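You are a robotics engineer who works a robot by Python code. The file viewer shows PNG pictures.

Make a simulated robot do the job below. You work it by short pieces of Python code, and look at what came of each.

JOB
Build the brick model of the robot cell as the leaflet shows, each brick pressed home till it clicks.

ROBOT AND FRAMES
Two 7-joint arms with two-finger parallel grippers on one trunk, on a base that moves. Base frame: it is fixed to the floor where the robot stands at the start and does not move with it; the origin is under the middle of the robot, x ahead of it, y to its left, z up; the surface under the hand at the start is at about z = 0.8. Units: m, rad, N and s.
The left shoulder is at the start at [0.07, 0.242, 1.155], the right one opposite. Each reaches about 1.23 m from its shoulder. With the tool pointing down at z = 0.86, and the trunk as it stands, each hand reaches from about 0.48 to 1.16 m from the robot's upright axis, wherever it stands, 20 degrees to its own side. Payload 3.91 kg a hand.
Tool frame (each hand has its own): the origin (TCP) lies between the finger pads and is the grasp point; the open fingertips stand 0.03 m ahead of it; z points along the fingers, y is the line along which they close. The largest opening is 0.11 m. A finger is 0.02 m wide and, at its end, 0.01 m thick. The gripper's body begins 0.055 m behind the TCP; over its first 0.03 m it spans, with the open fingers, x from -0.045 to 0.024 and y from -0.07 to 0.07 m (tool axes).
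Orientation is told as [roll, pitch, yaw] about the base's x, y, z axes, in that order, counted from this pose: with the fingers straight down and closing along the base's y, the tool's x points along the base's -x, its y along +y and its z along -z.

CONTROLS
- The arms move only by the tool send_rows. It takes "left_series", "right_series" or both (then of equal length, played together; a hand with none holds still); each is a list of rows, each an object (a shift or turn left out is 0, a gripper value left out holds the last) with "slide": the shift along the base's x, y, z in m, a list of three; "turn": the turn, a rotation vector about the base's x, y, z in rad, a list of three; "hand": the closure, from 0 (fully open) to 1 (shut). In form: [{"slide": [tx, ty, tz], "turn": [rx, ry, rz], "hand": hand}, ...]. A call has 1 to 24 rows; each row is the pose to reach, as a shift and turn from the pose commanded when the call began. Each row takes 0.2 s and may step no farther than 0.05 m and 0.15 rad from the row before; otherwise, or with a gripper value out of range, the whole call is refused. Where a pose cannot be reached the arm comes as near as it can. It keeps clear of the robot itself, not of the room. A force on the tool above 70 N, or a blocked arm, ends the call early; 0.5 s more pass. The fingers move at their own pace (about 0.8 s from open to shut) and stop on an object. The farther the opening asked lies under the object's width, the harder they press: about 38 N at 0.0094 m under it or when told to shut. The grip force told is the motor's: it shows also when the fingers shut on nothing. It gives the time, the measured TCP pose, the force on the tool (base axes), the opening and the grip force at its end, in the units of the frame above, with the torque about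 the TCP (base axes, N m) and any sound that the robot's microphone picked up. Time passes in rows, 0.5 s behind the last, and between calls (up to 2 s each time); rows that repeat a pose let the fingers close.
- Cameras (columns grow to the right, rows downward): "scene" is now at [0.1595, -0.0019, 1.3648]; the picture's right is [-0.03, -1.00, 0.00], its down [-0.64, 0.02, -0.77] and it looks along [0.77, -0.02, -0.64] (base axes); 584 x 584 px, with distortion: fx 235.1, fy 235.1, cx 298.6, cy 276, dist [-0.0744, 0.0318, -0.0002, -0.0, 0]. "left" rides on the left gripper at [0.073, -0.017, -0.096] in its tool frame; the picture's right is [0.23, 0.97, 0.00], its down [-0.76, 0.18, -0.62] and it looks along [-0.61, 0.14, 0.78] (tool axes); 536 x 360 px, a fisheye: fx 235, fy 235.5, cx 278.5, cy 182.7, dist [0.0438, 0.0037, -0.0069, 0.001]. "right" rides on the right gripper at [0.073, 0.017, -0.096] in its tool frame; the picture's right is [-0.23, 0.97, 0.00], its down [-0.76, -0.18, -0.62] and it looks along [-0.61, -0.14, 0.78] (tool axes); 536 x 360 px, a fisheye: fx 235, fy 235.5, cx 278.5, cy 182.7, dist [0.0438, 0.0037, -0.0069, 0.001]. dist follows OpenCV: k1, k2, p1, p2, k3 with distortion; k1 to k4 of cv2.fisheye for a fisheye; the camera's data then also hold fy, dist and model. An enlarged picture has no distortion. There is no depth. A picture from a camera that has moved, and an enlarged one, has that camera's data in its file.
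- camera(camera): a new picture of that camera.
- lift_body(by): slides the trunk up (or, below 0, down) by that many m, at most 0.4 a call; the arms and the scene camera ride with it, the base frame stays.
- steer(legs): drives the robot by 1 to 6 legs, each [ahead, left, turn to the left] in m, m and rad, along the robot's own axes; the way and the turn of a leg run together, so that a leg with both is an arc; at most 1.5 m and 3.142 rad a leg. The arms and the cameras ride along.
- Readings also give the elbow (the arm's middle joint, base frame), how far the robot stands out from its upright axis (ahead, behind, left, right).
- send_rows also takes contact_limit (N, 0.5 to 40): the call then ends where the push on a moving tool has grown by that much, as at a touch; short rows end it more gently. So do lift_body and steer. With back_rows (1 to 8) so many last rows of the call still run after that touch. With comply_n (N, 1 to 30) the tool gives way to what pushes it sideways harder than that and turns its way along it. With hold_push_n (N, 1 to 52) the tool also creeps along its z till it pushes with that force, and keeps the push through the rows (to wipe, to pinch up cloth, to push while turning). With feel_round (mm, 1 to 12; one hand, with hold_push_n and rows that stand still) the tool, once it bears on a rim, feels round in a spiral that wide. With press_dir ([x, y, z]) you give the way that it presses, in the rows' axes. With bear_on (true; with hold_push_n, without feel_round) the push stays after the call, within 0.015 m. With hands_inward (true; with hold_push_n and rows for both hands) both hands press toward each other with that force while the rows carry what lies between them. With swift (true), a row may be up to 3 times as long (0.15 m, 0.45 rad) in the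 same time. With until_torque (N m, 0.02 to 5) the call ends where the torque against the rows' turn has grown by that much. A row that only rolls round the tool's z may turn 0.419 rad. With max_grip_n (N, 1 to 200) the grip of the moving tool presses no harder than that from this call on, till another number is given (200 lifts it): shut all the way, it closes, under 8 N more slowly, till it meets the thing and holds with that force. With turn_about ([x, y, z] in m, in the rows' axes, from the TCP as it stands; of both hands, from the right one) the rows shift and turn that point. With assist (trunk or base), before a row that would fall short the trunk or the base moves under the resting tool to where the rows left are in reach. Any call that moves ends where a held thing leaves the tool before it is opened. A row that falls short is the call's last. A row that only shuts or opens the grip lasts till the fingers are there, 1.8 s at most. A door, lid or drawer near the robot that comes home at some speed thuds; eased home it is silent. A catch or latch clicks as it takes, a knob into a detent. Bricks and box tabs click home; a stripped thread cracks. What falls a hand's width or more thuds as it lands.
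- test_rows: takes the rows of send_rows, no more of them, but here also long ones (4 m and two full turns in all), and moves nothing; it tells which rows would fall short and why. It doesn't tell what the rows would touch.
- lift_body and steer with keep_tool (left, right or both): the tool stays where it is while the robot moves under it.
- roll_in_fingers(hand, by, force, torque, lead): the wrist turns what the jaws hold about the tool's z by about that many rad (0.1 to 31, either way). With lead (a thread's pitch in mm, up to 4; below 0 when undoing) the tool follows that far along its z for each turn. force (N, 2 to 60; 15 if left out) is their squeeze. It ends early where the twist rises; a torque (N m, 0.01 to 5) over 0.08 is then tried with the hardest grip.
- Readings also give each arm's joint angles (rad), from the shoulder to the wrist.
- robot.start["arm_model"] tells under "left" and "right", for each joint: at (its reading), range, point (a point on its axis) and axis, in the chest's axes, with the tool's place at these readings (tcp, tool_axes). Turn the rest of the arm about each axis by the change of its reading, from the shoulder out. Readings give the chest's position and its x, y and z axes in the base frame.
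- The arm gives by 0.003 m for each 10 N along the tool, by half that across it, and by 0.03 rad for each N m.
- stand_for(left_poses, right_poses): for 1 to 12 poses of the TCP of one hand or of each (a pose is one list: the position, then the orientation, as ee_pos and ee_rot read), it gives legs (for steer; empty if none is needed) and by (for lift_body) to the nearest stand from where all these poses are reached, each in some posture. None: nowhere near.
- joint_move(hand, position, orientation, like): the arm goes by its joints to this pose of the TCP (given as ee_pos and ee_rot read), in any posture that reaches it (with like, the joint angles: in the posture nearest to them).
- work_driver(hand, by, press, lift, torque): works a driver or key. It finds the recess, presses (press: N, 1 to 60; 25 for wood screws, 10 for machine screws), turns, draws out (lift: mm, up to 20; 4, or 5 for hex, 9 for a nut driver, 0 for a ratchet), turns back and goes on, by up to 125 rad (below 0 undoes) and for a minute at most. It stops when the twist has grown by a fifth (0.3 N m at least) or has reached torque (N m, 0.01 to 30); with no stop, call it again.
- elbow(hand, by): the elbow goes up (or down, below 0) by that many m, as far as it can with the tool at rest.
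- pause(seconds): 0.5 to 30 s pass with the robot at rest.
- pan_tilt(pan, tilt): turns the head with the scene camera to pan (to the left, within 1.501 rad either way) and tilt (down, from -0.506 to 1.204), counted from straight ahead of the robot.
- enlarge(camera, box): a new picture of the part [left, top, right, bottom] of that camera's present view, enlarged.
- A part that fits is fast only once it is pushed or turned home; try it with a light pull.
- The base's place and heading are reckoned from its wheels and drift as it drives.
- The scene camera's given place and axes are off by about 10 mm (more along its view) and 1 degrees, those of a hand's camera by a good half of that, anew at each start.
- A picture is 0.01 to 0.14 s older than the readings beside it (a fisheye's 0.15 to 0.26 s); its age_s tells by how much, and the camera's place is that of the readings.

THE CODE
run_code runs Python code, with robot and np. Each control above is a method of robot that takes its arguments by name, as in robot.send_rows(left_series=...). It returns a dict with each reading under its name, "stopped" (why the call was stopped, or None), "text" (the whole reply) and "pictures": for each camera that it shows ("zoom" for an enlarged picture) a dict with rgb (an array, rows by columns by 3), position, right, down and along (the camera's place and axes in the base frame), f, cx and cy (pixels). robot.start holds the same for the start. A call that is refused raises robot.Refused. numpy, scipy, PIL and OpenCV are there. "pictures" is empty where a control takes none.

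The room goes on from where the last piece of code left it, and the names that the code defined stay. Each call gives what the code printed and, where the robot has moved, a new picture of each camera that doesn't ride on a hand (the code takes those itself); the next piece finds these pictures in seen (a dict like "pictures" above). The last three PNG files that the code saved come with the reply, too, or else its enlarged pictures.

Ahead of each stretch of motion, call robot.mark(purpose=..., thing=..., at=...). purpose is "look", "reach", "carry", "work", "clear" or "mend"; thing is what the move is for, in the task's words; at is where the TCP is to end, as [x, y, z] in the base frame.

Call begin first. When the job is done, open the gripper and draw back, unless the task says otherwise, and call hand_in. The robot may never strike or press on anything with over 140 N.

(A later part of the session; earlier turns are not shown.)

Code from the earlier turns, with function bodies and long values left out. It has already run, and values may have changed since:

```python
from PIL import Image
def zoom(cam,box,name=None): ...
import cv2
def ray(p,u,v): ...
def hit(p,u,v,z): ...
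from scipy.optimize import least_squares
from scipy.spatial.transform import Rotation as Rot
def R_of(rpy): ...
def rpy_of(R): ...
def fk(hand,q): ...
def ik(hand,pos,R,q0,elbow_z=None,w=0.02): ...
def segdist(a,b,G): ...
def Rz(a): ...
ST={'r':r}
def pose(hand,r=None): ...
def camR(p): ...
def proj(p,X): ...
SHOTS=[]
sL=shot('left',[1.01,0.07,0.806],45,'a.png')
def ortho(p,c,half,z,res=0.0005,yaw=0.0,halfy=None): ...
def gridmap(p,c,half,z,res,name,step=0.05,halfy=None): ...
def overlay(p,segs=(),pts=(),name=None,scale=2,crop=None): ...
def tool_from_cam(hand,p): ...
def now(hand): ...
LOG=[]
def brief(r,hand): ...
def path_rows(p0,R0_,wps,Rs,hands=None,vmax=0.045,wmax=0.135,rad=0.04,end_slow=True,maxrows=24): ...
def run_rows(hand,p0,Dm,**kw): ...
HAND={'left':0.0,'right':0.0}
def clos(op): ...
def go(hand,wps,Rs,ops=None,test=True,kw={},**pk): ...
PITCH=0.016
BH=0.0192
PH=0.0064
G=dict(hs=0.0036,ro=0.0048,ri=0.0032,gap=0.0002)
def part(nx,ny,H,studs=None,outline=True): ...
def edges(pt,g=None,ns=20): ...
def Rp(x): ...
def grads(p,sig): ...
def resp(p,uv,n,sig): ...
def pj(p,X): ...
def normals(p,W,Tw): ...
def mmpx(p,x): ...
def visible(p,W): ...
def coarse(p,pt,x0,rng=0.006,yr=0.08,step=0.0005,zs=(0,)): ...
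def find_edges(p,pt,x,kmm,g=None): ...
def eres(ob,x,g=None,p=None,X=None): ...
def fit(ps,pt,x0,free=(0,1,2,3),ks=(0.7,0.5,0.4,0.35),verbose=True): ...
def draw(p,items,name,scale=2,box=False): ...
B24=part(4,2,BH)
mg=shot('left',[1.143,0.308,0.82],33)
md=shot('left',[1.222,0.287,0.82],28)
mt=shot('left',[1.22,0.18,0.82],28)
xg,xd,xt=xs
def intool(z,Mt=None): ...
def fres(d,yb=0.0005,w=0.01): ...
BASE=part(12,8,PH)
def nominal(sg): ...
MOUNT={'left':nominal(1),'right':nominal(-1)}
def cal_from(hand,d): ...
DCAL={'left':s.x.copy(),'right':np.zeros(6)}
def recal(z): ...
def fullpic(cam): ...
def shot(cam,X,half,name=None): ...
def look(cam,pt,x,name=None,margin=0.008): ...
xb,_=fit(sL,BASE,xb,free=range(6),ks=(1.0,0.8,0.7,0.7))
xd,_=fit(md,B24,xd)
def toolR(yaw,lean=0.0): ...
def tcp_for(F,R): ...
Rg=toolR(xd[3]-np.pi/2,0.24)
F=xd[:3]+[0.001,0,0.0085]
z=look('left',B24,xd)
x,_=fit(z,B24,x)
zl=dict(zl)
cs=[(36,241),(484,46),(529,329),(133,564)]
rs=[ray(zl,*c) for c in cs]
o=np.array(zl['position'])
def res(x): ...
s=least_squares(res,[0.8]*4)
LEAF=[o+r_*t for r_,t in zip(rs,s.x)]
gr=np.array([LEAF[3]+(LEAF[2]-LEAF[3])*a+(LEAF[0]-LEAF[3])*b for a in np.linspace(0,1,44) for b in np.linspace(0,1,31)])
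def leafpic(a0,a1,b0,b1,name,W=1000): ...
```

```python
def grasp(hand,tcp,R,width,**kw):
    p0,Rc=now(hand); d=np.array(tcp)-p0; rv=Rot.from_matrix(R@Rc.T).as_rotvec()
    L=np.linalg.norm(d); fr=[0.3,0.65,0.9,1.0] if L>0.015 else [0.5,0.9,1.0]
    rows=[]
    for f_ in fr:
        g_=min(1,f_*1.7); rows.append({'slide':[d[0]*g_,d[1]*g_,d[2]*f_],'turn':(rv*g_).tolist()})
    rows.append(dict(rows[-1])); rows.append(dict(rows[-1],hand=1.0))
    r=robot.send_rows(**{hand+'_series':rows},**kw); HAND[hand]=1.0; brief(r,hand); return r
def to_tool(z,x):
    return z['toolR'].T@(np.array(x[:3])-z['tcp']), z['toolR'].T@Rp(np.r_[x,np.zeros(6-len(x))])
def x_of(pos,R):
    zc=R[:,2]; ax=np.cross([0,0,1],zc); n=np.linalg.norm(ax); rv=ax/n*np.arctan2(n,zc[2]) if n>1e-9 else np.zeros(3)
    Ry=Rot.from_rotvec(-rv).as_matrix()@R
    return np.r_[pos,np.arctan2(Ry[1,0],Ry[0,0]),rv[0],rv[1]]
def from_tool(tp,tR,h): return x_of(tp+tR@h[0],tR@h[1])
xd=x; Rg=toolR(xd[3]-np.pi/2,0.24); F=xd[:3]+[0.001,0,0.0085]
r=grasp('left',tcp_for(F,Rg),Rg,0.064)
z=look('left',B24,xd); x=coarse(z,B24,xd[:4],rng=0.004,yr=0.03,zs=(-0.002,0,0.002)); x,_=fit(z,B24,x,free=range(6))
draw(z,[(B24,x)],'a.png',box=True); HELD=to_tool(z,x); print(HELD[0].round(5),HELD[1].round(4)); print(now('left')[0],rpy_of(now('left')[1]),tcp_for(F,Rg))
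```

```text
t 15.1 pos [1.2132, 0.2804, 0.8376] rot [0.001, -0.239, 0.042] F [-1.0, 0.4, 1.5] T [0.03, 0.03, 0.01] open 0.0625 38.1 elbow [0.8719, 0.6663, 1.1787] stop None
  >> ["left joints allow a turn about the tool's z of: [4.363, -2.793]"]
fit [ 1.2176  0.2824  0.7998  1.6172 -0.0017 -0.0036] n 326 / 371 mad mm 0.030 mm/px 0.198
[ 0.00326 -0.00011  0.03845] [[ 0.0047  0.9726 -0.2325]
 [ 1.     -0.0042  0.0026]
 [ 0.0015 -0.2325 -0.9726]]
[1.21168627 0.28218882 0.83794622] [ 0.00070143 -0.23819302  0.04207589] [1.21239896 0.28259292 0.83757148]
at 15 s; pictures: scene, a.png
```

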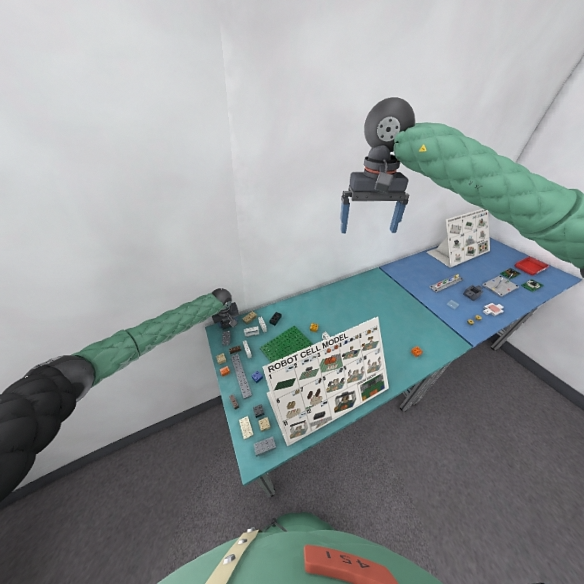

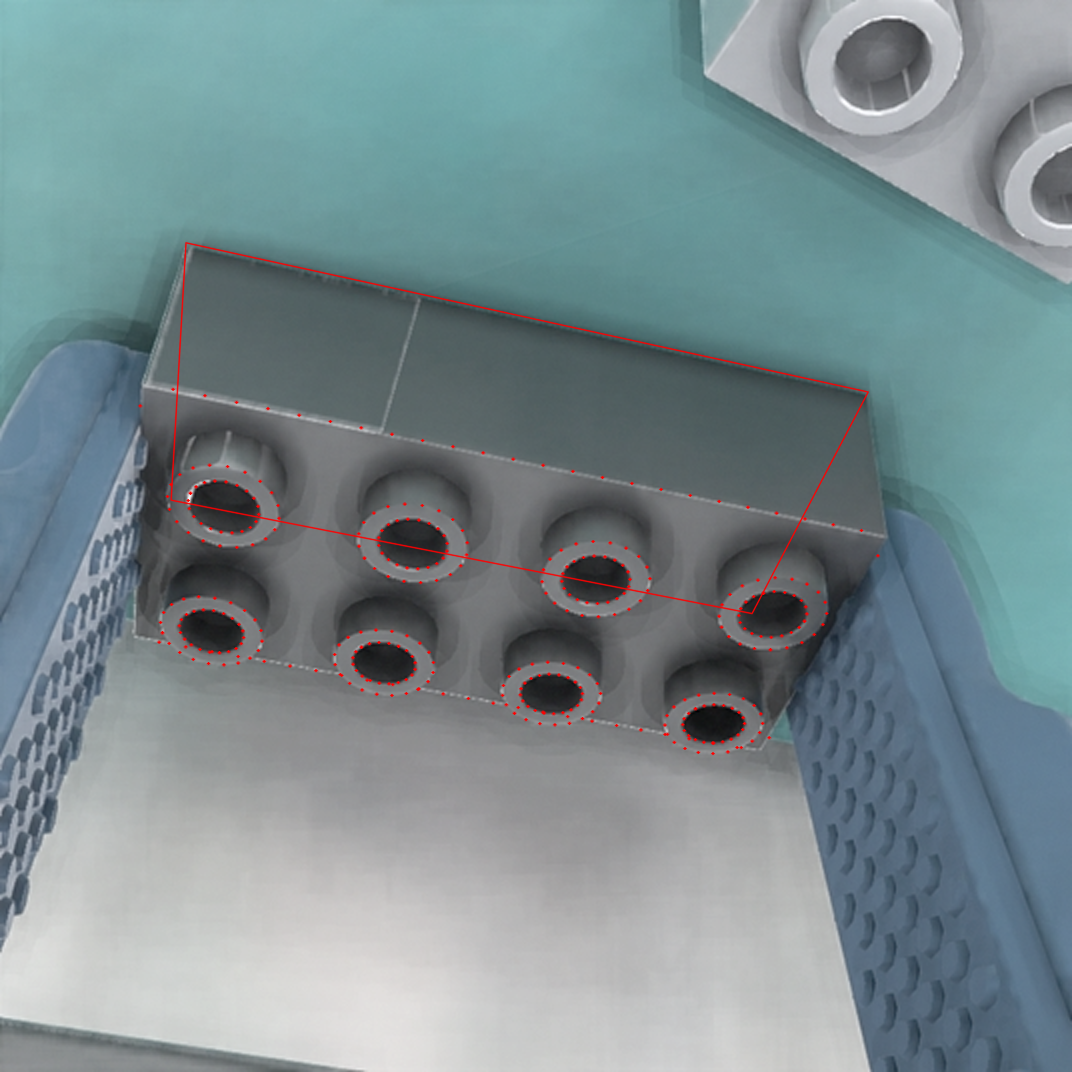

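```python
def cell(xb,c,r_,h,dyaw=0.0):
    R=Rp(xb); return xb[:3]+R@np.array([-(c-5.5)*PITCH,(r_-3.5)*PITCH,PH+h]), R@Rz(dyaw)
def tool_for(pos,R,held):
    tR=R@held[1].T; return pos-tR@held[0],tR
def predict(hand,poses):
    r_=ST['r']; q=np.array(r_[hand+'_joint angles']); c=np.array(r_['chest position']); A=np.array(r_['chest axes']).T
    if abs(A[0,1]-np.sin(0.376))>0.1: A=A.T
    for p_,R_ in poses:
        q,e,pts=ik(hand,A.T@(np.array(p_)-c),A.T@R_,q); pts=pts@A.T+c
        print('  pred err %.4f'%e,'elbow',pts[3].round(3),'wrist',pts[5].round(3),'forearm-leaflet %.3f'%segdist(pts[3],pts[5],gr),'q',q.round(2))
def armclr(hand):
    r_=ST['r']; p_,R_=pose(hand); w=p_-0.19*R_[:,2]; return round(segdist(np.array(r_[hand+'_elbow']),w,gr),3)
xb[4:]=0; xb[2]=0.800
pos,R=cell(xb,5.5,1.5,0.012); tp,tR=tool_for(pos,R,HELD); print(tp,rpy_of(tR))
p0,Rc=now('left'); predict('left',[(p0,Rc),(tp,tR)])
robot.mark(purpose='carry',thing='dark grey 2x4 brick',at=(tp-[0,0,0.012]).round(4).tolist())
r=go('left',[p0+[-0.008,0,0.075],tp+[0,0,0.06],tp],[Rc,tR,tR]); print('clr',armclr('left'))
p=fullpic('left'); Image.fromarray(p['rgb']).resize((1072,720),Image.LANCZOS).save('left.png')
```

```text
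[1.03298244 0.07978589 0.85655409] [ 0.00264956 -0.23464538  0.26601793]
  pred err 0.0000 elbow [0.875 0.656 1.178] wrist [1.167 0.28  1.022] forearm-leaflet 0.334 q [ 0.82  0.61 -1.2   1.25  0.81 -1.18  1.09]
  pred err 0.0000 elbow [0.851 0.542 1.122] wrist [0.991 0.068 1.041] forearm-leaflet 0.147 q [ 0.77  0.38 -1.23  1.43  0.61 -1.47  1.63]
t 18.5 pos [1.0349, 0.0778, 0.8554] rot [0.009, -0.24, 0.259] F [0.6, 0.2, -0.1] T [-0.01, -0.04, 0.0] open 0.0625 38.7 elbow [0.8506, 0.5466, 1.1283] stop None
  >> ["left joints allow a turn about the tool's z of: [5.061, -2.094]"]
clr 0.147
at 19 s; pictures: scene, left.png
```

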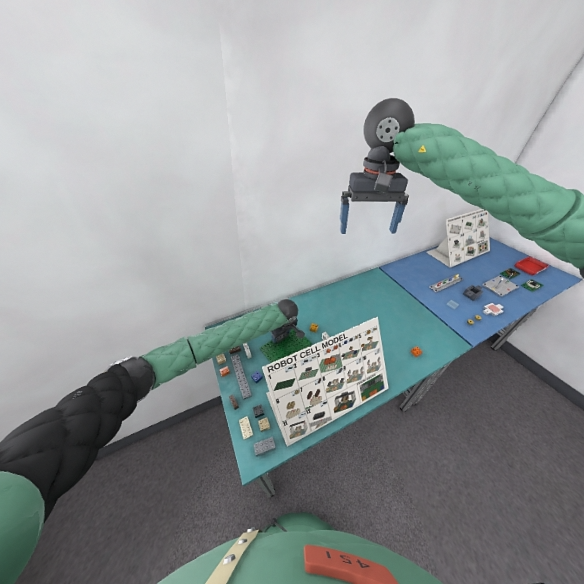

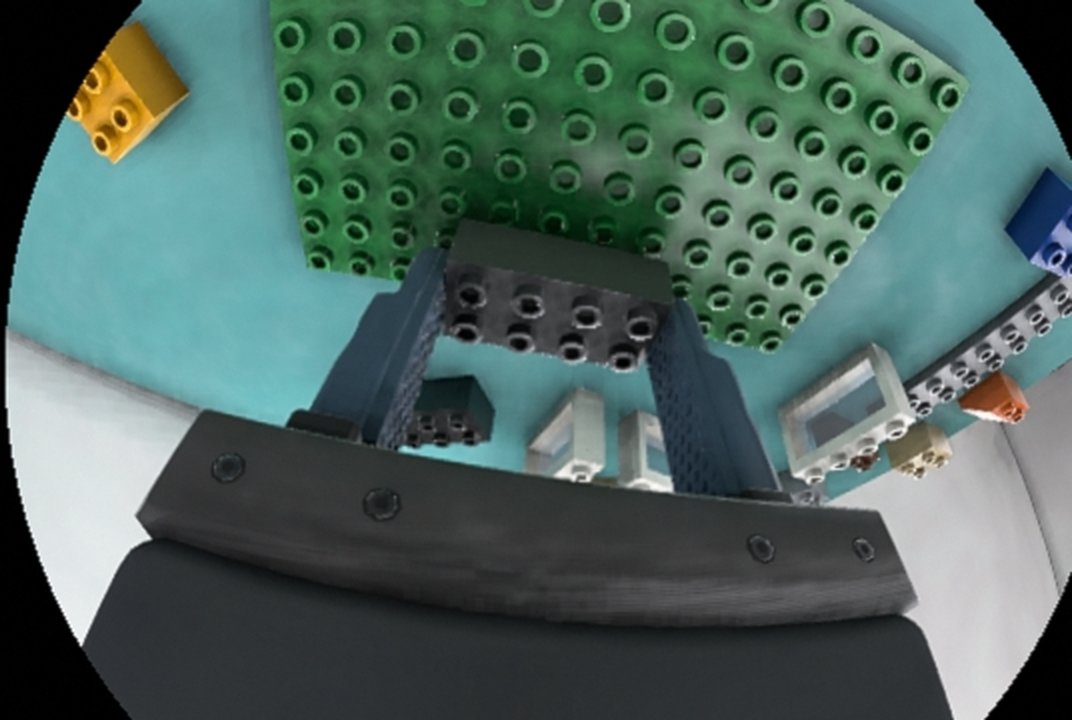

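```python
def box_of(pt,x,pad=0.0008):
    R=Rp(x); h=(pt['H']+G['hs'])/2
    return (x[:3]+R@np.array([0,0,h]),R,np.array([pt['nx']*PITCH/2+pad,pt['ny']*PITCH/2+pad,h+pad]))
def measure_held(hand,pt,held,name=None,rng=0.002):
    tp,tR=now(hand); x0=from_tool(tp,tR,held); z=look(hand,pt,x0)
    x=coarse(z,pt,x0,rng=rng,yr=0.02); x,_=fit(z,pt,x,free=range(6))
    if name: draw(z,[(pt,x)],name,box=True)
    return x,to_tool(z,x)
PLACED=[]  # (name, part, col, row, height, dyaw)
def placed_x(xb,e):
    return x_of(*cell(xb,e[2],e[3],e[4],e[5]))
xh,H2=measure_held('left',B24,HELD,'a.png'); print(H2[0].round(5),(H2[0]-HELD[0]).round(5))
zs=[shot('left',cell(xb,c,r_,0)[0],hf) for c,r_,hf in ((2.5,3,75),(8.5,3.5,75))]
for z in zs: z['occ'].append(box_of(B24,xh))
x=coarse(zs[0],BASE,xb,rng=0.005,yr=0.02,zs=(-0.002,0,0.002),step=0.0007); x,_=fit(zs,BASE,x,free=range(6),ks=(0.8,0.7,0.5,0.4))
draw(zs[0],[(BASE,x)],'b.png',box=True); draw(zs[1],[(BASE,x)],'c.png',box=True)
xb1=x; pos,R=cell(xb1,5.5,1.5,0)
print('offset mm',((pos-xh[:3])*1000).round(2),'rot',Rot.from_matrix(R@Rp(xh).T).as_rotvec().round(4))
```

```text
fit [1.0414 0.0799 0.8173 1.84   0.0096 0.0039] n 338 / 371 mad mm 0.040 mm/px 0.199
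[ 3.330e-03 -3.000e-05  3.853e-02] [7.e-05 8.e-05 8.e-05]
fit [ 1.0029e+00  7.2900e-02  8.0010e-01  1.8443e+00 -0.0000e+00 -8.0000e-04] n 2409 / 2688 mad mm 0.038 mm/px 0.208
offset mm [ -7.73   1.6  -10.76] rot [-0.0096 -0.0047  0.0043]
at 19 s; pictures: a.png, b.png, c.png
```

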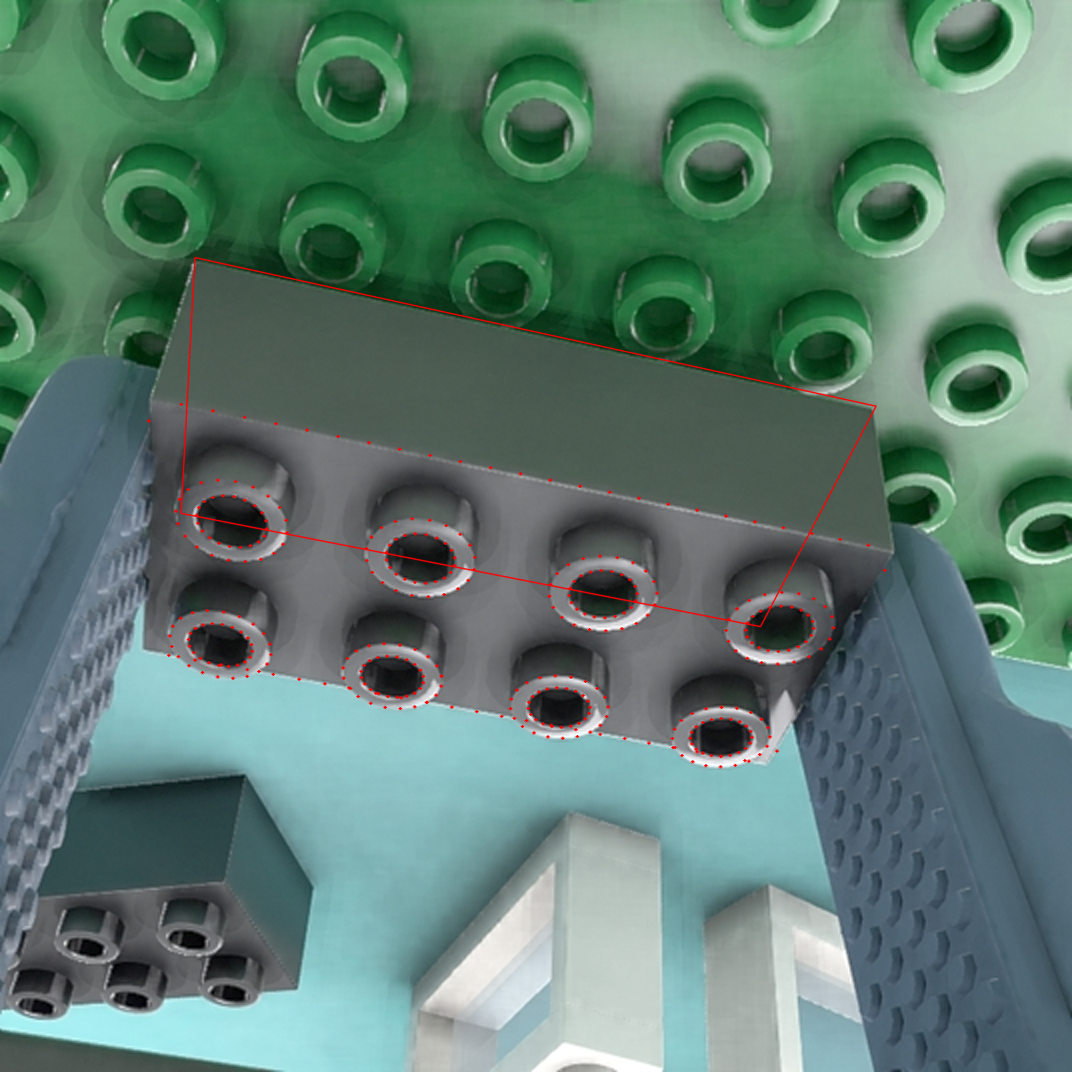

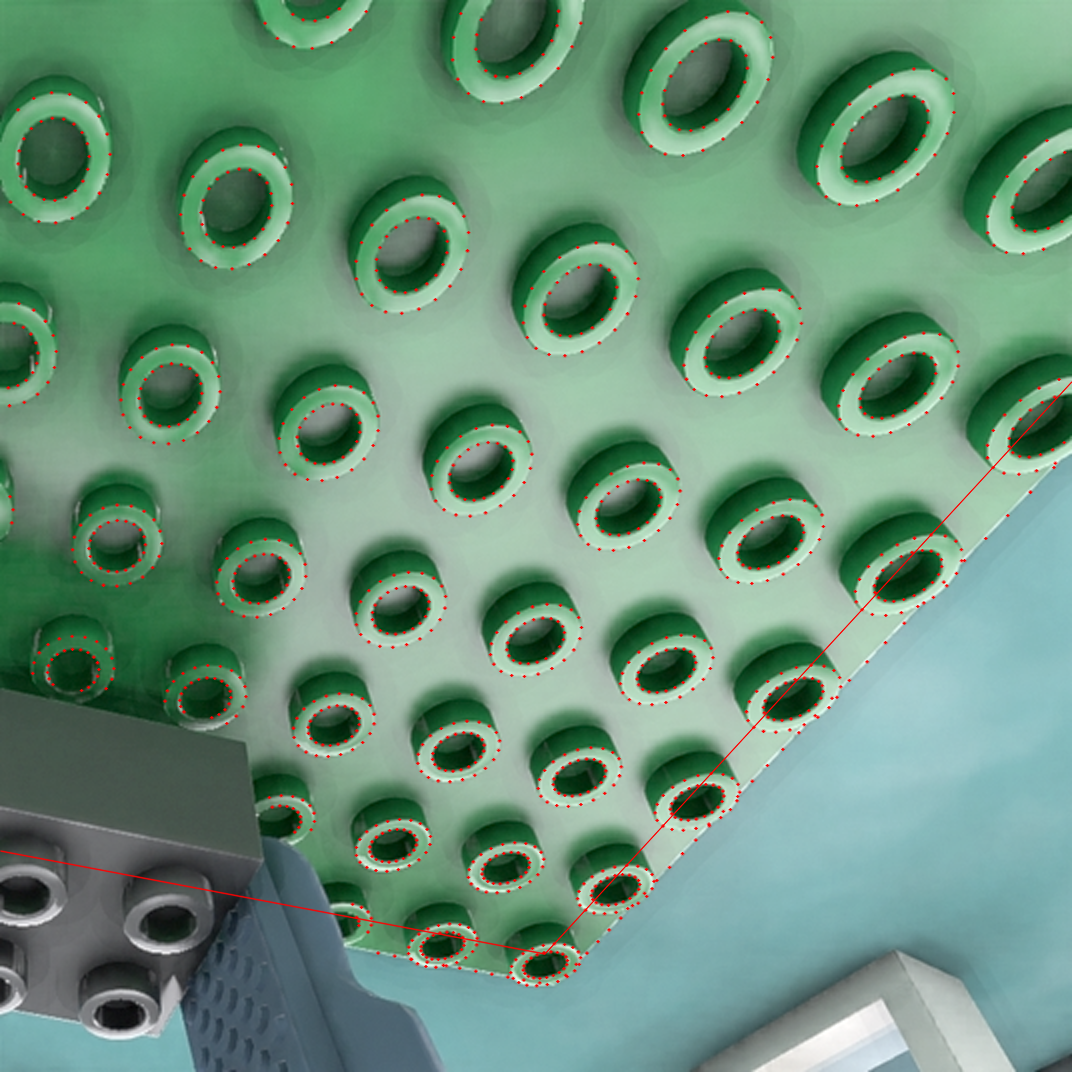

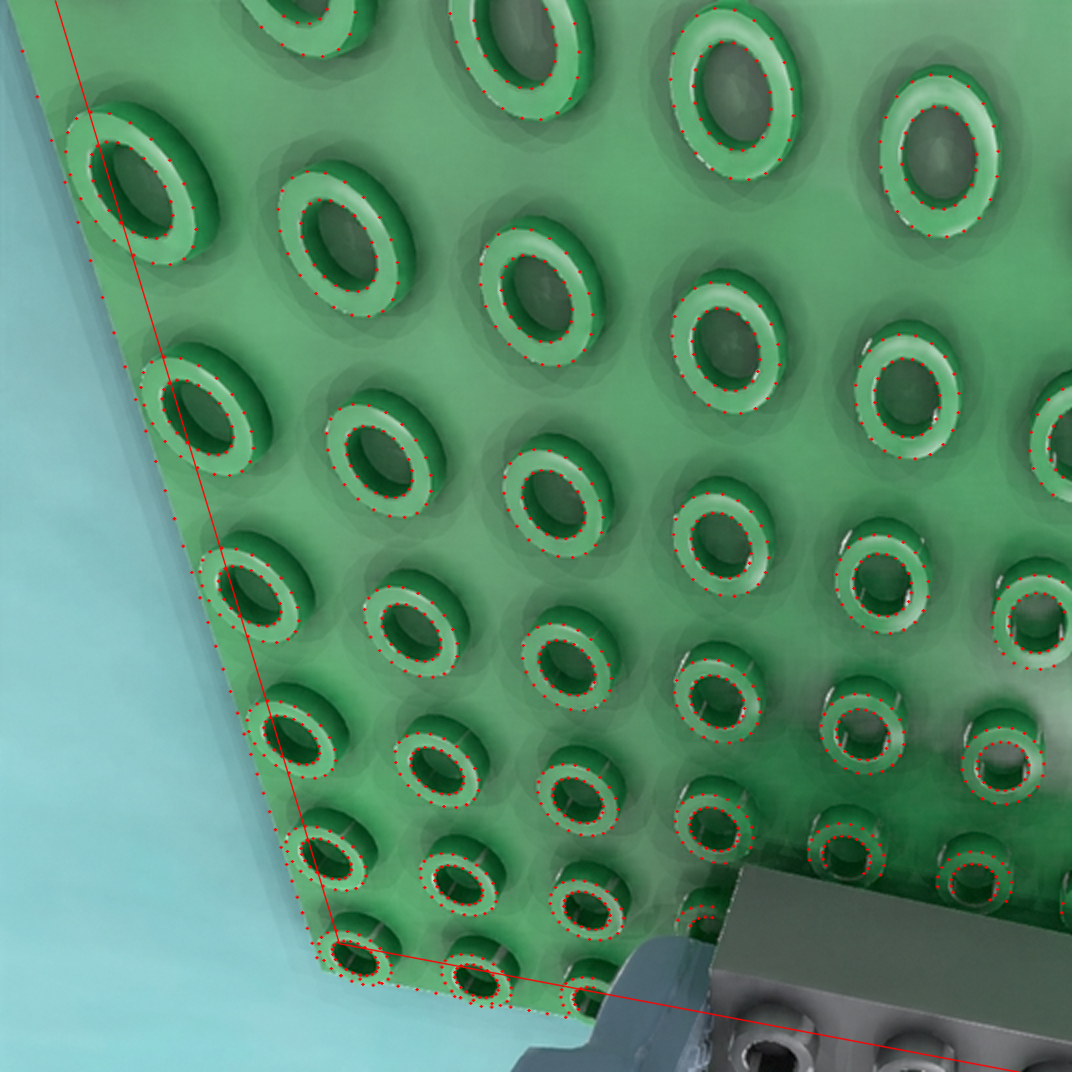

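```python
def align(hand,held,pos,R,dz,fr=(0.5,0.9,1.0),**kw):
    p0,Rc=now(hand); tp,tR=tool_for(pos+np.array([0,0,dz]),R,held); d=tp-p0; rv=Rot.from_matrix(tR@Rc.T).as_rotvec()
    rows=[{'slide':[d[0]*min(1,f_*1.3),d[1]*min(1,f_*1.3),d[2]*f_],'turn':(rv*min(1,f_*1.3)).tolist()} for f_ in fr]
    r=robot.send_rows(**{hand+'_series':rows},**kw); brief(r,hand); return r
def measure_base(hand,xb,spots,occ=(),names=(),rng=0.003,hf=75):
    zs=[shot(hand,cell(xb,c,r_,0)[0],hf) for c,r_ in spots]
    for z in zs: z['occ']+=list(occ)+[box_of(e[1],placed_x(xb,e)) for e in PLACED]
    x=coarse(zs[0],BASE,xb,rng=rng,yr=0.012,zs=(-0.002,0,0.002),step=0.0007); x,_=fit(zs,BASE,x,free=range(6),ks=(0.8,0.7,0.5,0.4))
    for z,n in zip(zs,names): draw(z,[(BASE,x)],n,box=True)
    return x
def offs(xh,pos,R):
    print('offset mm',((pos-xh[:3])*1000).round(2),'rot',Rot.from_matrix(R@Rp(xh).T).as_rotvec().round(4))
HELD=H2
r=align('left',HELD,pos,R,0.0057)
xh,HELD=measure_held('left',B24,HELD)
xb1=measure_base('left',xb1,[(2.5,3),(8.5,3.5)],[box_of(B24,xh)])
pos,R=cell(xb1,5.5,1.5,0); offs(xh,pos,R)
```

```text
t 19.2 pos [1.029, 0.0811, 0.852] rot [-0.003, -0.24, 0.272] F [-0.4, 0.0, -0.6] T [0.0, 0.04, -0.02] open 0.0625 38.2 elbow [0.8519, 0.5516, 1.1239] stop None
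  >> ["left joints allow a turn about the tool's z of: [5.061, -1.92]"]
fit [ 1.0335e+00  8.2100e-02  8.1360e-01  1.8491e+00 -2.2000e-03 -1.2000e-03] n 342 / 371 mad mm 0.038 mm/px 0.199
fit [ 9.9950e-01  7.3300e-02  7.9890e-01  1.8453e+00 -1.8000e-03 -1.5000e-03] n 2276 / 2546 mad mm 0.037 mm/px 0.205
offset mm [-3.27 -0.15 -8.31] rot [ 0.0004 -0.0003 -0.0038]
at 19 s; pictures: scene, 124_zoom.png, 126_zoom.png, 128_zoom.png
```

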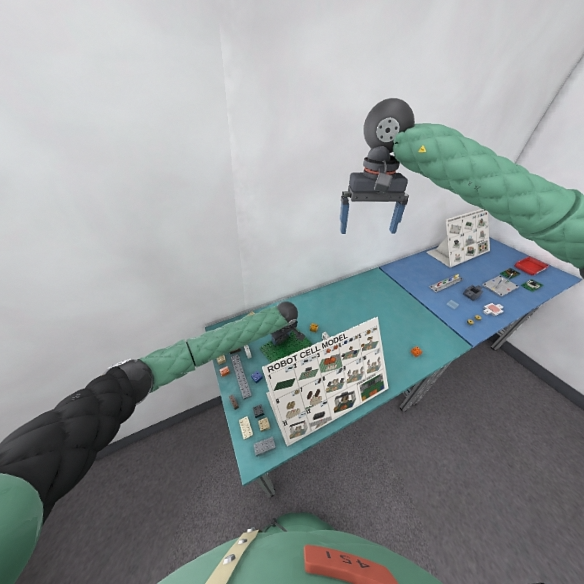

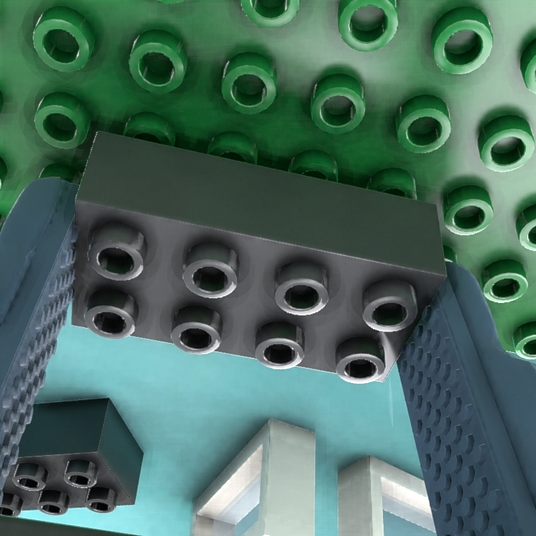

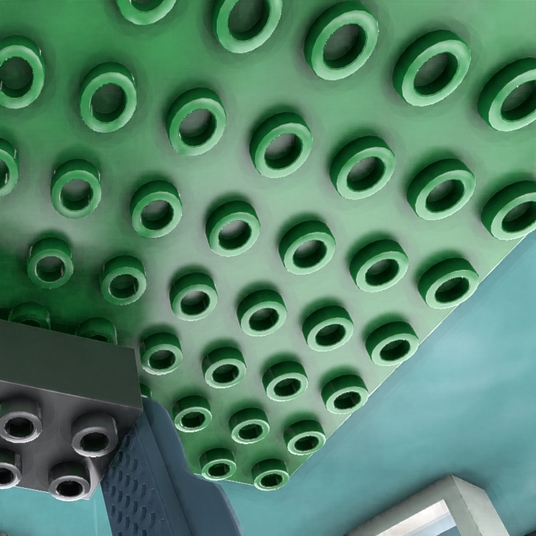

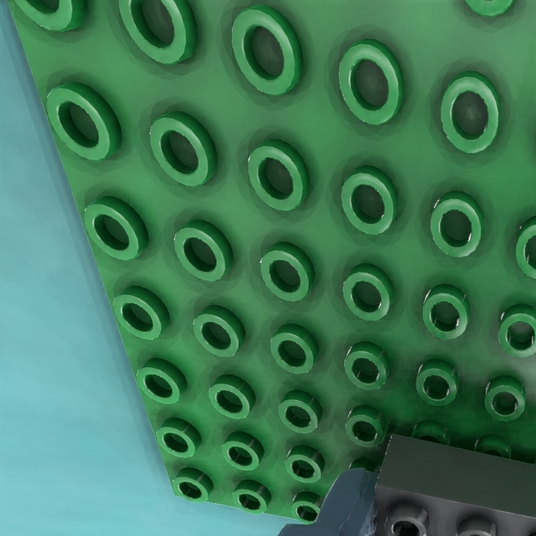

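```python
print(r['text'])
print(now('left')[0],rpy_of(now('left')[1]))
xh,HELD=measure_held('left',B24,HELD)
xb1=measure_base('left',xb1,[(2.5,3),(8.5,3.5)],[box_of(B24,xh)],rng=0.005)
pos,R=cell(xb1,5.5,1.5,0); offs(xh,pos,R); print(SHOTS[-1]['age_s'])
def tiny(name='t.png'): Image.fromarray(np.zeros((8,8,3),np.uint8)).save(name)
tiny()
```

```text
time: 19.2
left_ee_pos: [1.029, 0.0811, 0.852]
left_ee_rot: [-0.003, -0.24, 0.272]
left_force: [-0.4, 0.0, -0.6]
left_torque: [0.0, 0.04, -0.02]
left_opening: 0.0625
left_grasp_force: 38.2
left_joint angles: [0.77, 0.396, -1.25, 1.461, 0.604, -1.466, 1.669]
left_elbow: [0.8519, 0.5516, 1.1239]
right_ee_pos: [0.8352, -0.1003, 1.4415]
right_ee_rot: [-0.001, 0.003, -0.384]
right_force: [-1.1, 0.0, -0.2]
right_torque: [-0.01, 0.01, -0.02]
right_opening: 0.1101
right_grasp_force: 0.1
right_joint angles: [1.442, 0.81, -1.094, 2.049, -1.48, 1.951, -1.908]
right_elbow: [0.4894, -0.415, 1.4486]
left joints allow a turn about the tool's z of: [5.061, -1.92]
trunk travel left (down, up): [-0.929, 0.011]
robot x, y, heading: [0.2887, 0.3269, -0.376]
stands out: [0.82, 0.27, 0.511, 0.706]
chest position: [0.301, 0.3174, 1.4837]
chest axes: [[0.9271, -0.3747, -0.0097], [0.3747, 0.9271, 0.0014], [0.0084, -0.005, 1.0]]
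head pan, tilt: [-0.031, 0.682]
[1.02777762 0.08063018 0.85185254] [-0.00265007 -0.23991605  0.27221641]
fit [ 1.0335e+00  8.2100e-02  8.1360e-01  1.8491e+00 -2.2000e-03 -1.3000e-03] n 342 / 371 mad mm 0.038 mm/px 0.199
fit [ 9.9950e-01  7.3300e-02  7.9890e-01  1.8452e+00 -2.0000e-03 -1.5000e-03] n 2336 / 2605 mad mm 0.038 mm/px 0.209
offset mm [-3.27 -0.16 -8.31] rot [ 0.0002 -0.0002 -0.0038]
0.246
at 19 s; pictures: t.png
```

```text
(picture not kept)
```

```python
r=robot.pause(seconds=0.5); brief(r,'left')
print(now('left')[0],rpy_of(now('left')[1]))
xh,HELD=measure_held('left',B24,HELD)
xb1=measure_base('left',xb1,[(2.5,3),(8.5,3.5)],[box_of(B24,xh)],rng=0.005)
pos,R=cell(xb1,5.5,1.5,0); offs(xh,pos,R); tiny()
```

```text
t 19.7 pos [1.0291, 0.081, 0.8518] rot [-0.001, -0.24, 0.27] F [-1.0, -0.6, -1.5] T [0.0, -0.01, -0.01] open 0.0625 37.7 elbow [0.8519, 0.5516, 1.1239] stop None
[1.02790726 0.08048023 0.85170038] [-0.00180574 -0.23921239  0.27206738]
fit [ 1.0336e+00  8.2000e-02  8.1350e-01  1.8489e+00 -1.9000e-03  1.0000e-04] n 343 / 371 mad mm 0.041 mm/px 0.199
fit [ 1.0021e+00  7.2600e-02  8.0060e-01  1.8449e+00 -1.0000e-03 -3.0000e-04] n 2357 / 2610 mad mm 0.038 mm/px 0.210
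offset mm [-0.72 -0.67 -6.53] rot [ 0.001  -0.0004 -0.004 ]
at 20 s; pictures: scene, t.png
```

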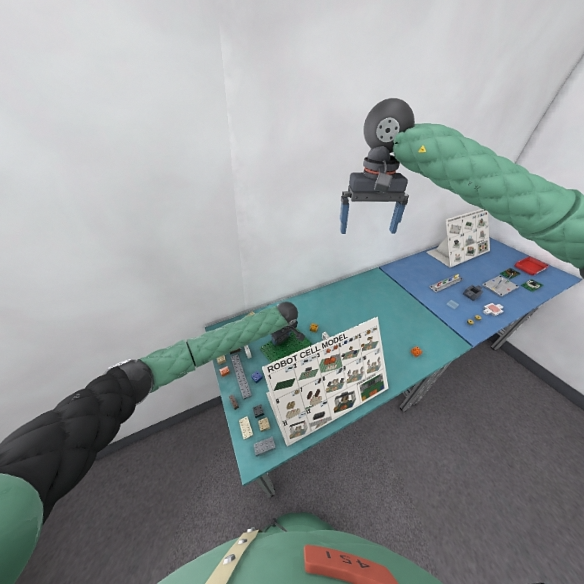

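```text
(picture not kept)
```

```python
def lower(hand,held,pos,R,dz_end,limit,step=0.002):
    p0,Rc=now(hand); tp,tR=tool_for(pos,R,held); d=tp-p0; rv=Rot.from_matrix(tR@Rc.T).as_rotvec()
    zend=d[2]+dz_end; z1=min(0,d[2]+0.0058); n=max(1,int(np.ceil(abs(zend-z1)/step)))
    rows=[{'slide':[d[0],d[1],z1],'turn':rv.tolist()}]+[{'slide':[d[0],d[1],z1+(zend-z1)*(i+1)/n],'turn':rv.tolist()} for i in range(n)]
    r=robot.send_rows(**{hand+'_series':rows},contact_limit=limit); brief(r,hand); return r
robot.mark(purpose='work',thing='press the dark grey 2x4 brick home',at=tool_for(pos,R,HELD)[0].round(4).tolist())
r=lower('left',HELD,pos,R,-0.004,12)
xh,H2=measure_held('left',B24,HELD,'a.png'); print('slip',((H2[0]-HELD[0])*1000).round(2))
xb1=measure_base('left',xb1,[(2.5,3),(8.5,3.5)],[box_of(B24,xh)])
pos,R=cell(xb1,5.5,1.5,0); offs(xh,pos,R)
```

```text
t 21.6 pos [1.0273, 0.0794, 0.8471] rot [-0.004, -0.245, 0.273] F [0.0, -1.0, 1.4] T [-0.14, -0.08, 0.03] open 0.0625 38.4 elbow [0.8471, 0.5491, 1.1235] stop stopped in row 6 (left hand): the force on the tool changed by as much as was asked; the commanded pose now lies on the row's line, as far along as the tool got
  >> ["left joints allow a turn about the tool's z of: [5.061, -1.92]", "stopped in row 6 (left hand): the force on the tool changed by as much as was asked; the commanded pose now lies on the row's line, as far along as the tool got"]
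fit [ 1.0329e+00  8.2700e-02  8.0910e-01  1.8475e+00 -1.4000e-03 -5.8000e-03] n 342 / 371 mad mm 0.040 mm/px 0.199
slip [ 0.02  0.01 -0.03]
fit [ 1.0022e+00  7.4000e-02  7.9960e-01  1.8455e+00 -1.1000e-03 -1.8000e-03] n 2248 / 2483 mad mm 0.038 mm/px 0.201
offset mm [ 0.03 -0.04 -3.06] rot [ 0.0003  0.0041 -0.002 ]
at 22 s; pictures: scene, a.png
```

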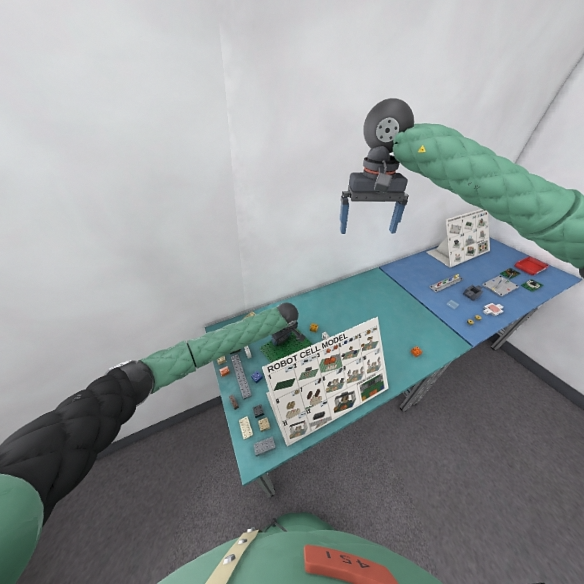

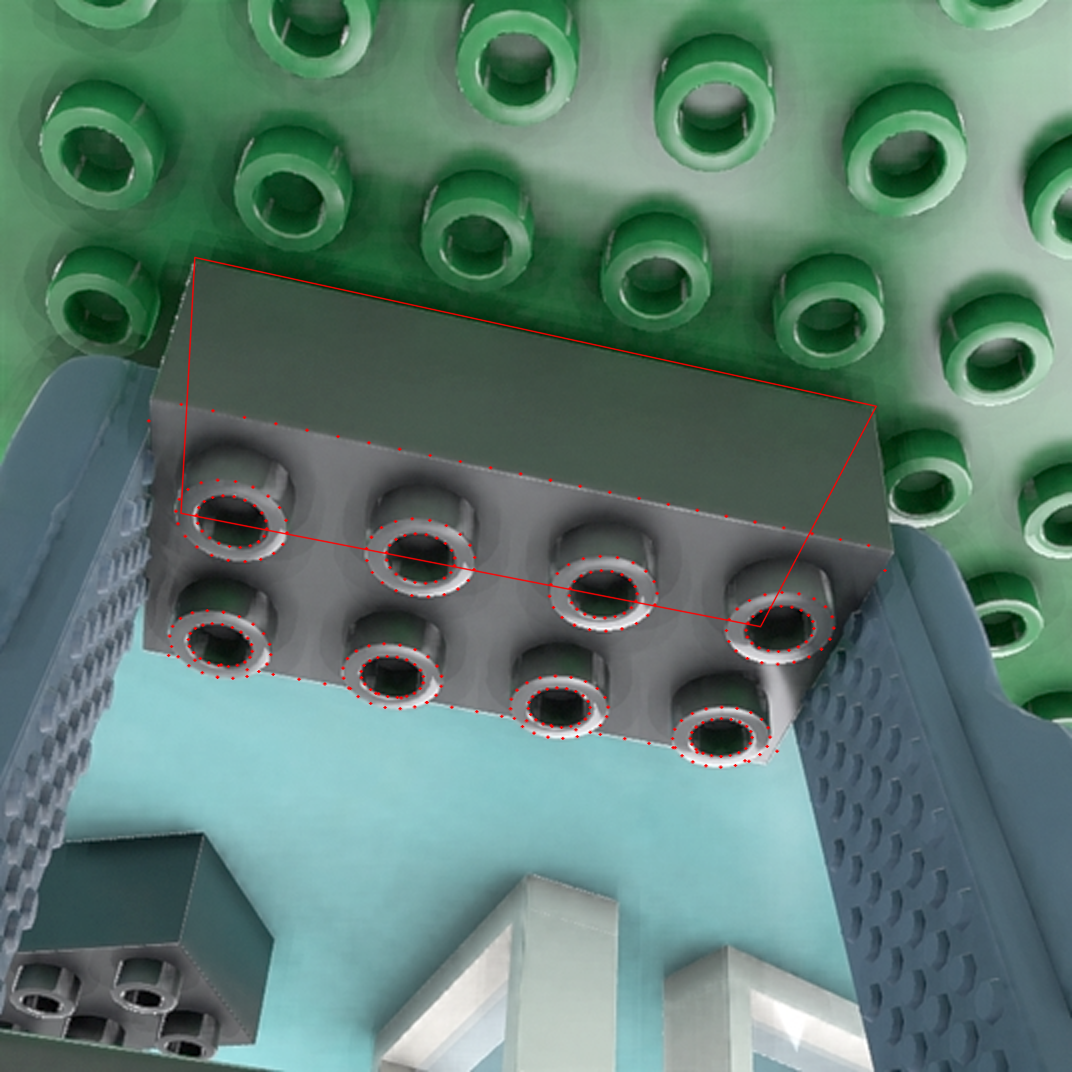

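```python
def press(hand,depth,limit,step=0.003,lat=(0,0)):
    n=int(np.ceil(depth/step)); rows=[{'slide':[lat[0],lat[1],-depth*(i+1)/n]} for i in range(n)]
    r=robot.send_rows(**{hand+'_series':rows},contact_limit=limit); brief(r,hand); return r
r=press('left',0.016,35)
xh,H2=measure_held('left',B24,HELD,'a.png'); print('slip',((H2[0]-HELD[0])*1000).round(2))
xb1=measure_base('left',xb1,[(2.5,3),(8.5,3.5)],[box_of(B24,xh)])
pos,R=cell(xb1,5.5,1.5,0); offs(xh,pos,R)
```

```text
t 23.1 pos [1.0255, 0.0791, 0.8433] rot [0.0, -0.251, 0.271] F [0.0, 4.2, 30.8] T [0.36, 0.08, 0.06] open 0.0625 38.2 elbow [0.8427, 0.5477, 1.1211] stop None
  >> ["left joints allow a turn about the tool's z of: [5.061, -1.92]", 'heard: click']
fit [ 1.0333  0.0818  0.8065  1.8475  0.0023 -0.0091] n 343 / 371 mad mm 0.041 mm/px 0.199
slip [-0.05  0.04  0.02]
fit [ 1.0025e+00  7.3000e-02  8.0010e-01  1.8453e+00 -2.3000e-03 -2.0000e-04] n 2230 / 2449 mad mm 0.036 mm/px 0.200
offset mm [-0.06 -0.07 -0.08] rot [-0.0046  0.0089 -0.0022]
at 23 s; pictures: scene, a.png
```

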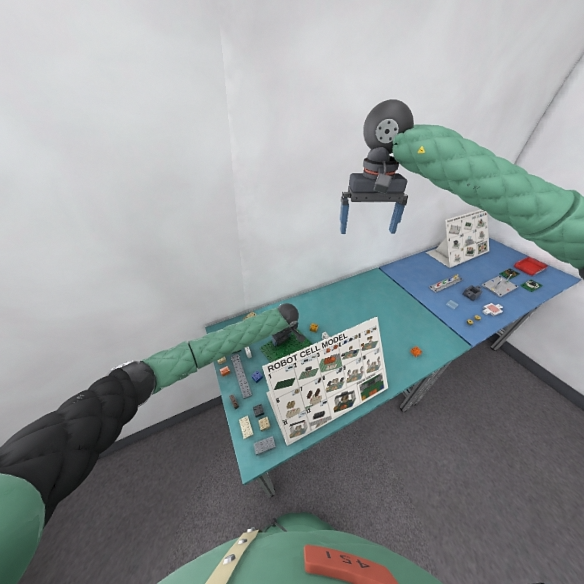

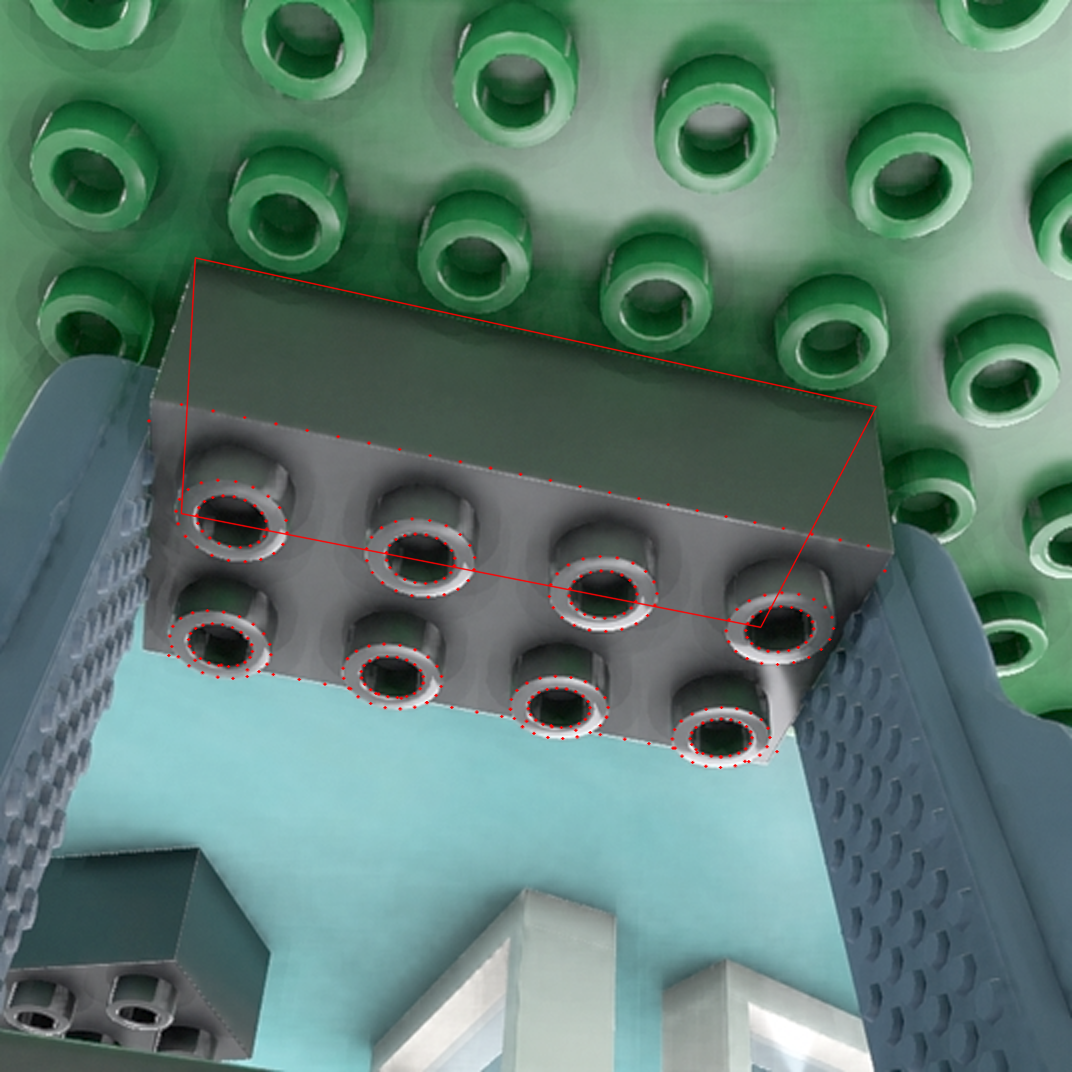

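```python
from scipy.spatial import cKDTree
PLACED.append(('dark grey 2x4',B24,5.5,1.5,0.0,0.0)); xb=xb1.copy(); xb[4:]=0
def set_leaf(L):
    global gr,KD
    gr=np.array([L[3]+(L[2]-L[3])*a+(L[0]-L[3])*b for a in np.linspace(0,1,86) for b in np.linspace(0,1,61)])
    gus=[]
    for a in (0.2,0.8):
        A=L[3]+(L[2]-L[3])*a; B=A+(L[0]-L[3])*0.85; C=A+np.array([0.185,0.009,0])
        gus+=[A+(B-A)*u+(C-A)*v for u in np.linspace(0,1,30) for v in np.linspace(0,1,30) if u+v<=1]
    gr=np.vstack([gr,gus]); KD=cKDTree(gr)
set_leaf(LEAF)
def boxpts(x0,x1,y0,y1,z0,z1,s=0.008):
    ax=[np.linspace(a,b,max(2,int(np.ceil((b-a)/s))+1)) for a,b in((x0,x1),(y0,y1),(z0,z1))]
    Gd=np.stack(np.meshgrid(*ax,indexing='ij'),-1).reshape(-1,3)
    return Gd[(np.isclose(Gd,[x0,y0,z0])|np.isclose(Gd,[x1,y1,z1])).any(1)]
BODY=np.vstack([boxpts(-0.045,0.024,-0.07,0.07,-0.085,-0.055),boxpts(-0.048,0.035,-0.068,0.068,-0.118,-0.085)])
def wallx(y): return 1.262-0.046*(y-0.28)
def clearance(hand,tp,tR,elbow=None):
    W=tp+BODY@tR.T; d=KD.query(W)[0].min(); wl=(wallx(W[:,1])-W[:,0]).min()
    sph=[(np.array([0,0,-0.19]),0.056),(np.array([0,0,-0.135]),0.048),(np.array([0.078,-0.018 if hand=='left' else 0.018,-0.104]),0.027),(np.array([0,0,0.0]),0.03)]
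    for c,rad in sph:
        w=tp+tR@c; d=min(d,KD.query(w)[0]-rad); wl=min(wl,wallx(w[1])-w[0]-rad)
    fa=9
    if elbow is not None:
        w=tp-0.19*tR[:,2]; t=np.linspace(0,1,26); S=w+(np.array(elbow)-w)*t[:,None]; rad=0.045+0.02*t
        fa=(KD.query(S)[0]-rad).min(); wl=min(wl,(wallx(S[:,1])-S[:,0]-rad).min())
    return d,fa,wl
def sim(hand,Dm,Rc):
    r_=ST['r']; q=np.array(r_[hand+'_joint angles']); c=np.array(r_['chest position']); A=np.array(r_['chest axes']).T
    if A[1,0]>0: A=A.T
    out=[]
    for row in Dm:
        R_=Rot.from_rotvec(row[3:6]).as_matrix()@Rc
        q,e,pts=ik(hand,A.T@(row[:3]-c),A.T@R_,q); el=A@pts[3]+c
        out.append((*clearance(hand,row[:3],R_,el),e,el[2]))
    out=np.array(out); print('  plan: %d rows, hand-leaflet %.3f, forearm-leaflet %.3f, wall %.3f, ik err %.4f, elbow end'%(len(Dm),*out[:,:3].min(0),out[:,3].max()),el.round(2),'q',q.round(2))
    return out
def go(hand,wps,Rs,ops=None,release=None,unload=0.0,minclr=0.012,dry=False,settle=True,kw={},**pk):
    p0,Rc=now(hand); h0=HAND[hand] if release is None else clos(release)
    hands=None if ops is None else [h0]+[clos(o) for o in ops]
    Dm=path_rows(p0,Rc,wps,Rs,hands,**pk)
    if settle:
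        last=Dm[-1].copy(); Dm=np.vstack([Dm[:-1],Dm[-2]+(last-Dm[-2])*0.85,last,last])
    out=sim(hand,Dm,Rc)
    if out[:,:2].min()<minclr or out[:,2].min()<0.005: print('TOO NEAR',out.round(3)); return None
    sub=Dm if len(Dm)<=24 else Dm[np.linspace(0,len(Dm)-1,24).round().astype(int)]
    t=robot.test_rows(**{hand+'_series':[{'slide':(q[:3]-p0+[0,0,unload]).tolist(),'turn':q[3:6].tolist()} for q in sub]})
    if 'every row is in reach' not in t['text']: print('TEST:',t['text']); return None
    if dry: return None
    if release is not None:
        if Dm.shape[1]==6: Dm=np.c_[Dm,np.full(len(Dm),h0)]
        pre=[np.r_[p0,0,0,0,HAND[hand]]] if unload>0 else []
        Dm=np.vstack(pre+[np.r_[p0,0,0,0,h0],Dm]); HAND[hand]=h0
    r=run_rows(hand,p0-np.array([0,0,unload]),Dm,**kw)
    if hands is not None: HAND[hand]=hands[-1]
    tp,tR=now(hand); print('  actual clearance',np.round(clearance(hand,tp,tR,r[hand+'_elbow']),3),'miss mm',((tp-wps[-1])*1000).round(1))
    return r
_b=brief
def brief(r,hand):
    ST['r']=r; LOG.append({k:v for k,v in r.items() if k!='pictures'})
    print('t',r['time'],'pos',r[hand+'_ee_pos'],'rot',r[hand+'_ee_rot'],'F',r[hand+'_force'],'T',r[hand+'_torque'],'open',r[hand+'_opening'],r[hand+'_grasp_force'],'elbow',r[hand+'_elbow'],'stop',(r['stopped'] or '')[:75])
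    known=('time','left_','right_','trunk travel','robot x','stands out','chest','head pan','left joints allow','right joints allow','stopped in row')
    ex=[l for l in r['text'].split('\n') if not l.startswith(known)]
    if ex: print('  >>',ex)
P24=part(4,2,PH); B22=part(2,2,BH); B13=part(3,1,BH); P212=part(12,2,PH)
# where the cream plate lies, from the scene camera, tied to the green plate
zs_=shot('scene',[0.752,0.317,0.806],20); xc=coarse(zs_,P24,[0.748,0.318,0.8,0.0],rng=0.014,yr=0.12,step=0.001); xc,_=fit(zs_,P24,xc,free=(0,1,3)); draw(zs_,[(P24,xc)],'a.png',scale=1)
p0,Rc=now('left'); Rg=toolR(xc[3])
tp=tcp_for([xc[0]+0.003,xc[1]+0.004,0.8+0.036],Rg)
go('left',[p0+[0,0,0.075],[0.92,0.32,0.93],tp+[0,0,0.035],tp],[Rc,toolR(0.1,0.05),Rg,Rg],ops=[0.074,0.06,0.048,0.048],release=0.074,unload=0.011,dry=True,rad=0.06)
```

```text
fit [0.7557 0.3165 0.8    0.0285 0.     0.    ] n 361 / 392 mad mm 0.055 mm/px 0.247
  plan: 16 rows, hand-leaflet 0.037, forearm-leaflet 0.061, wall 0.199, ik err 0.0000, elbow end [0.76 0.81 1.15] q [ 0.47  0.86 -1.29  2.13  0.68 -1.44  1.64]
at 23 s; pictures: scene, a.png
```

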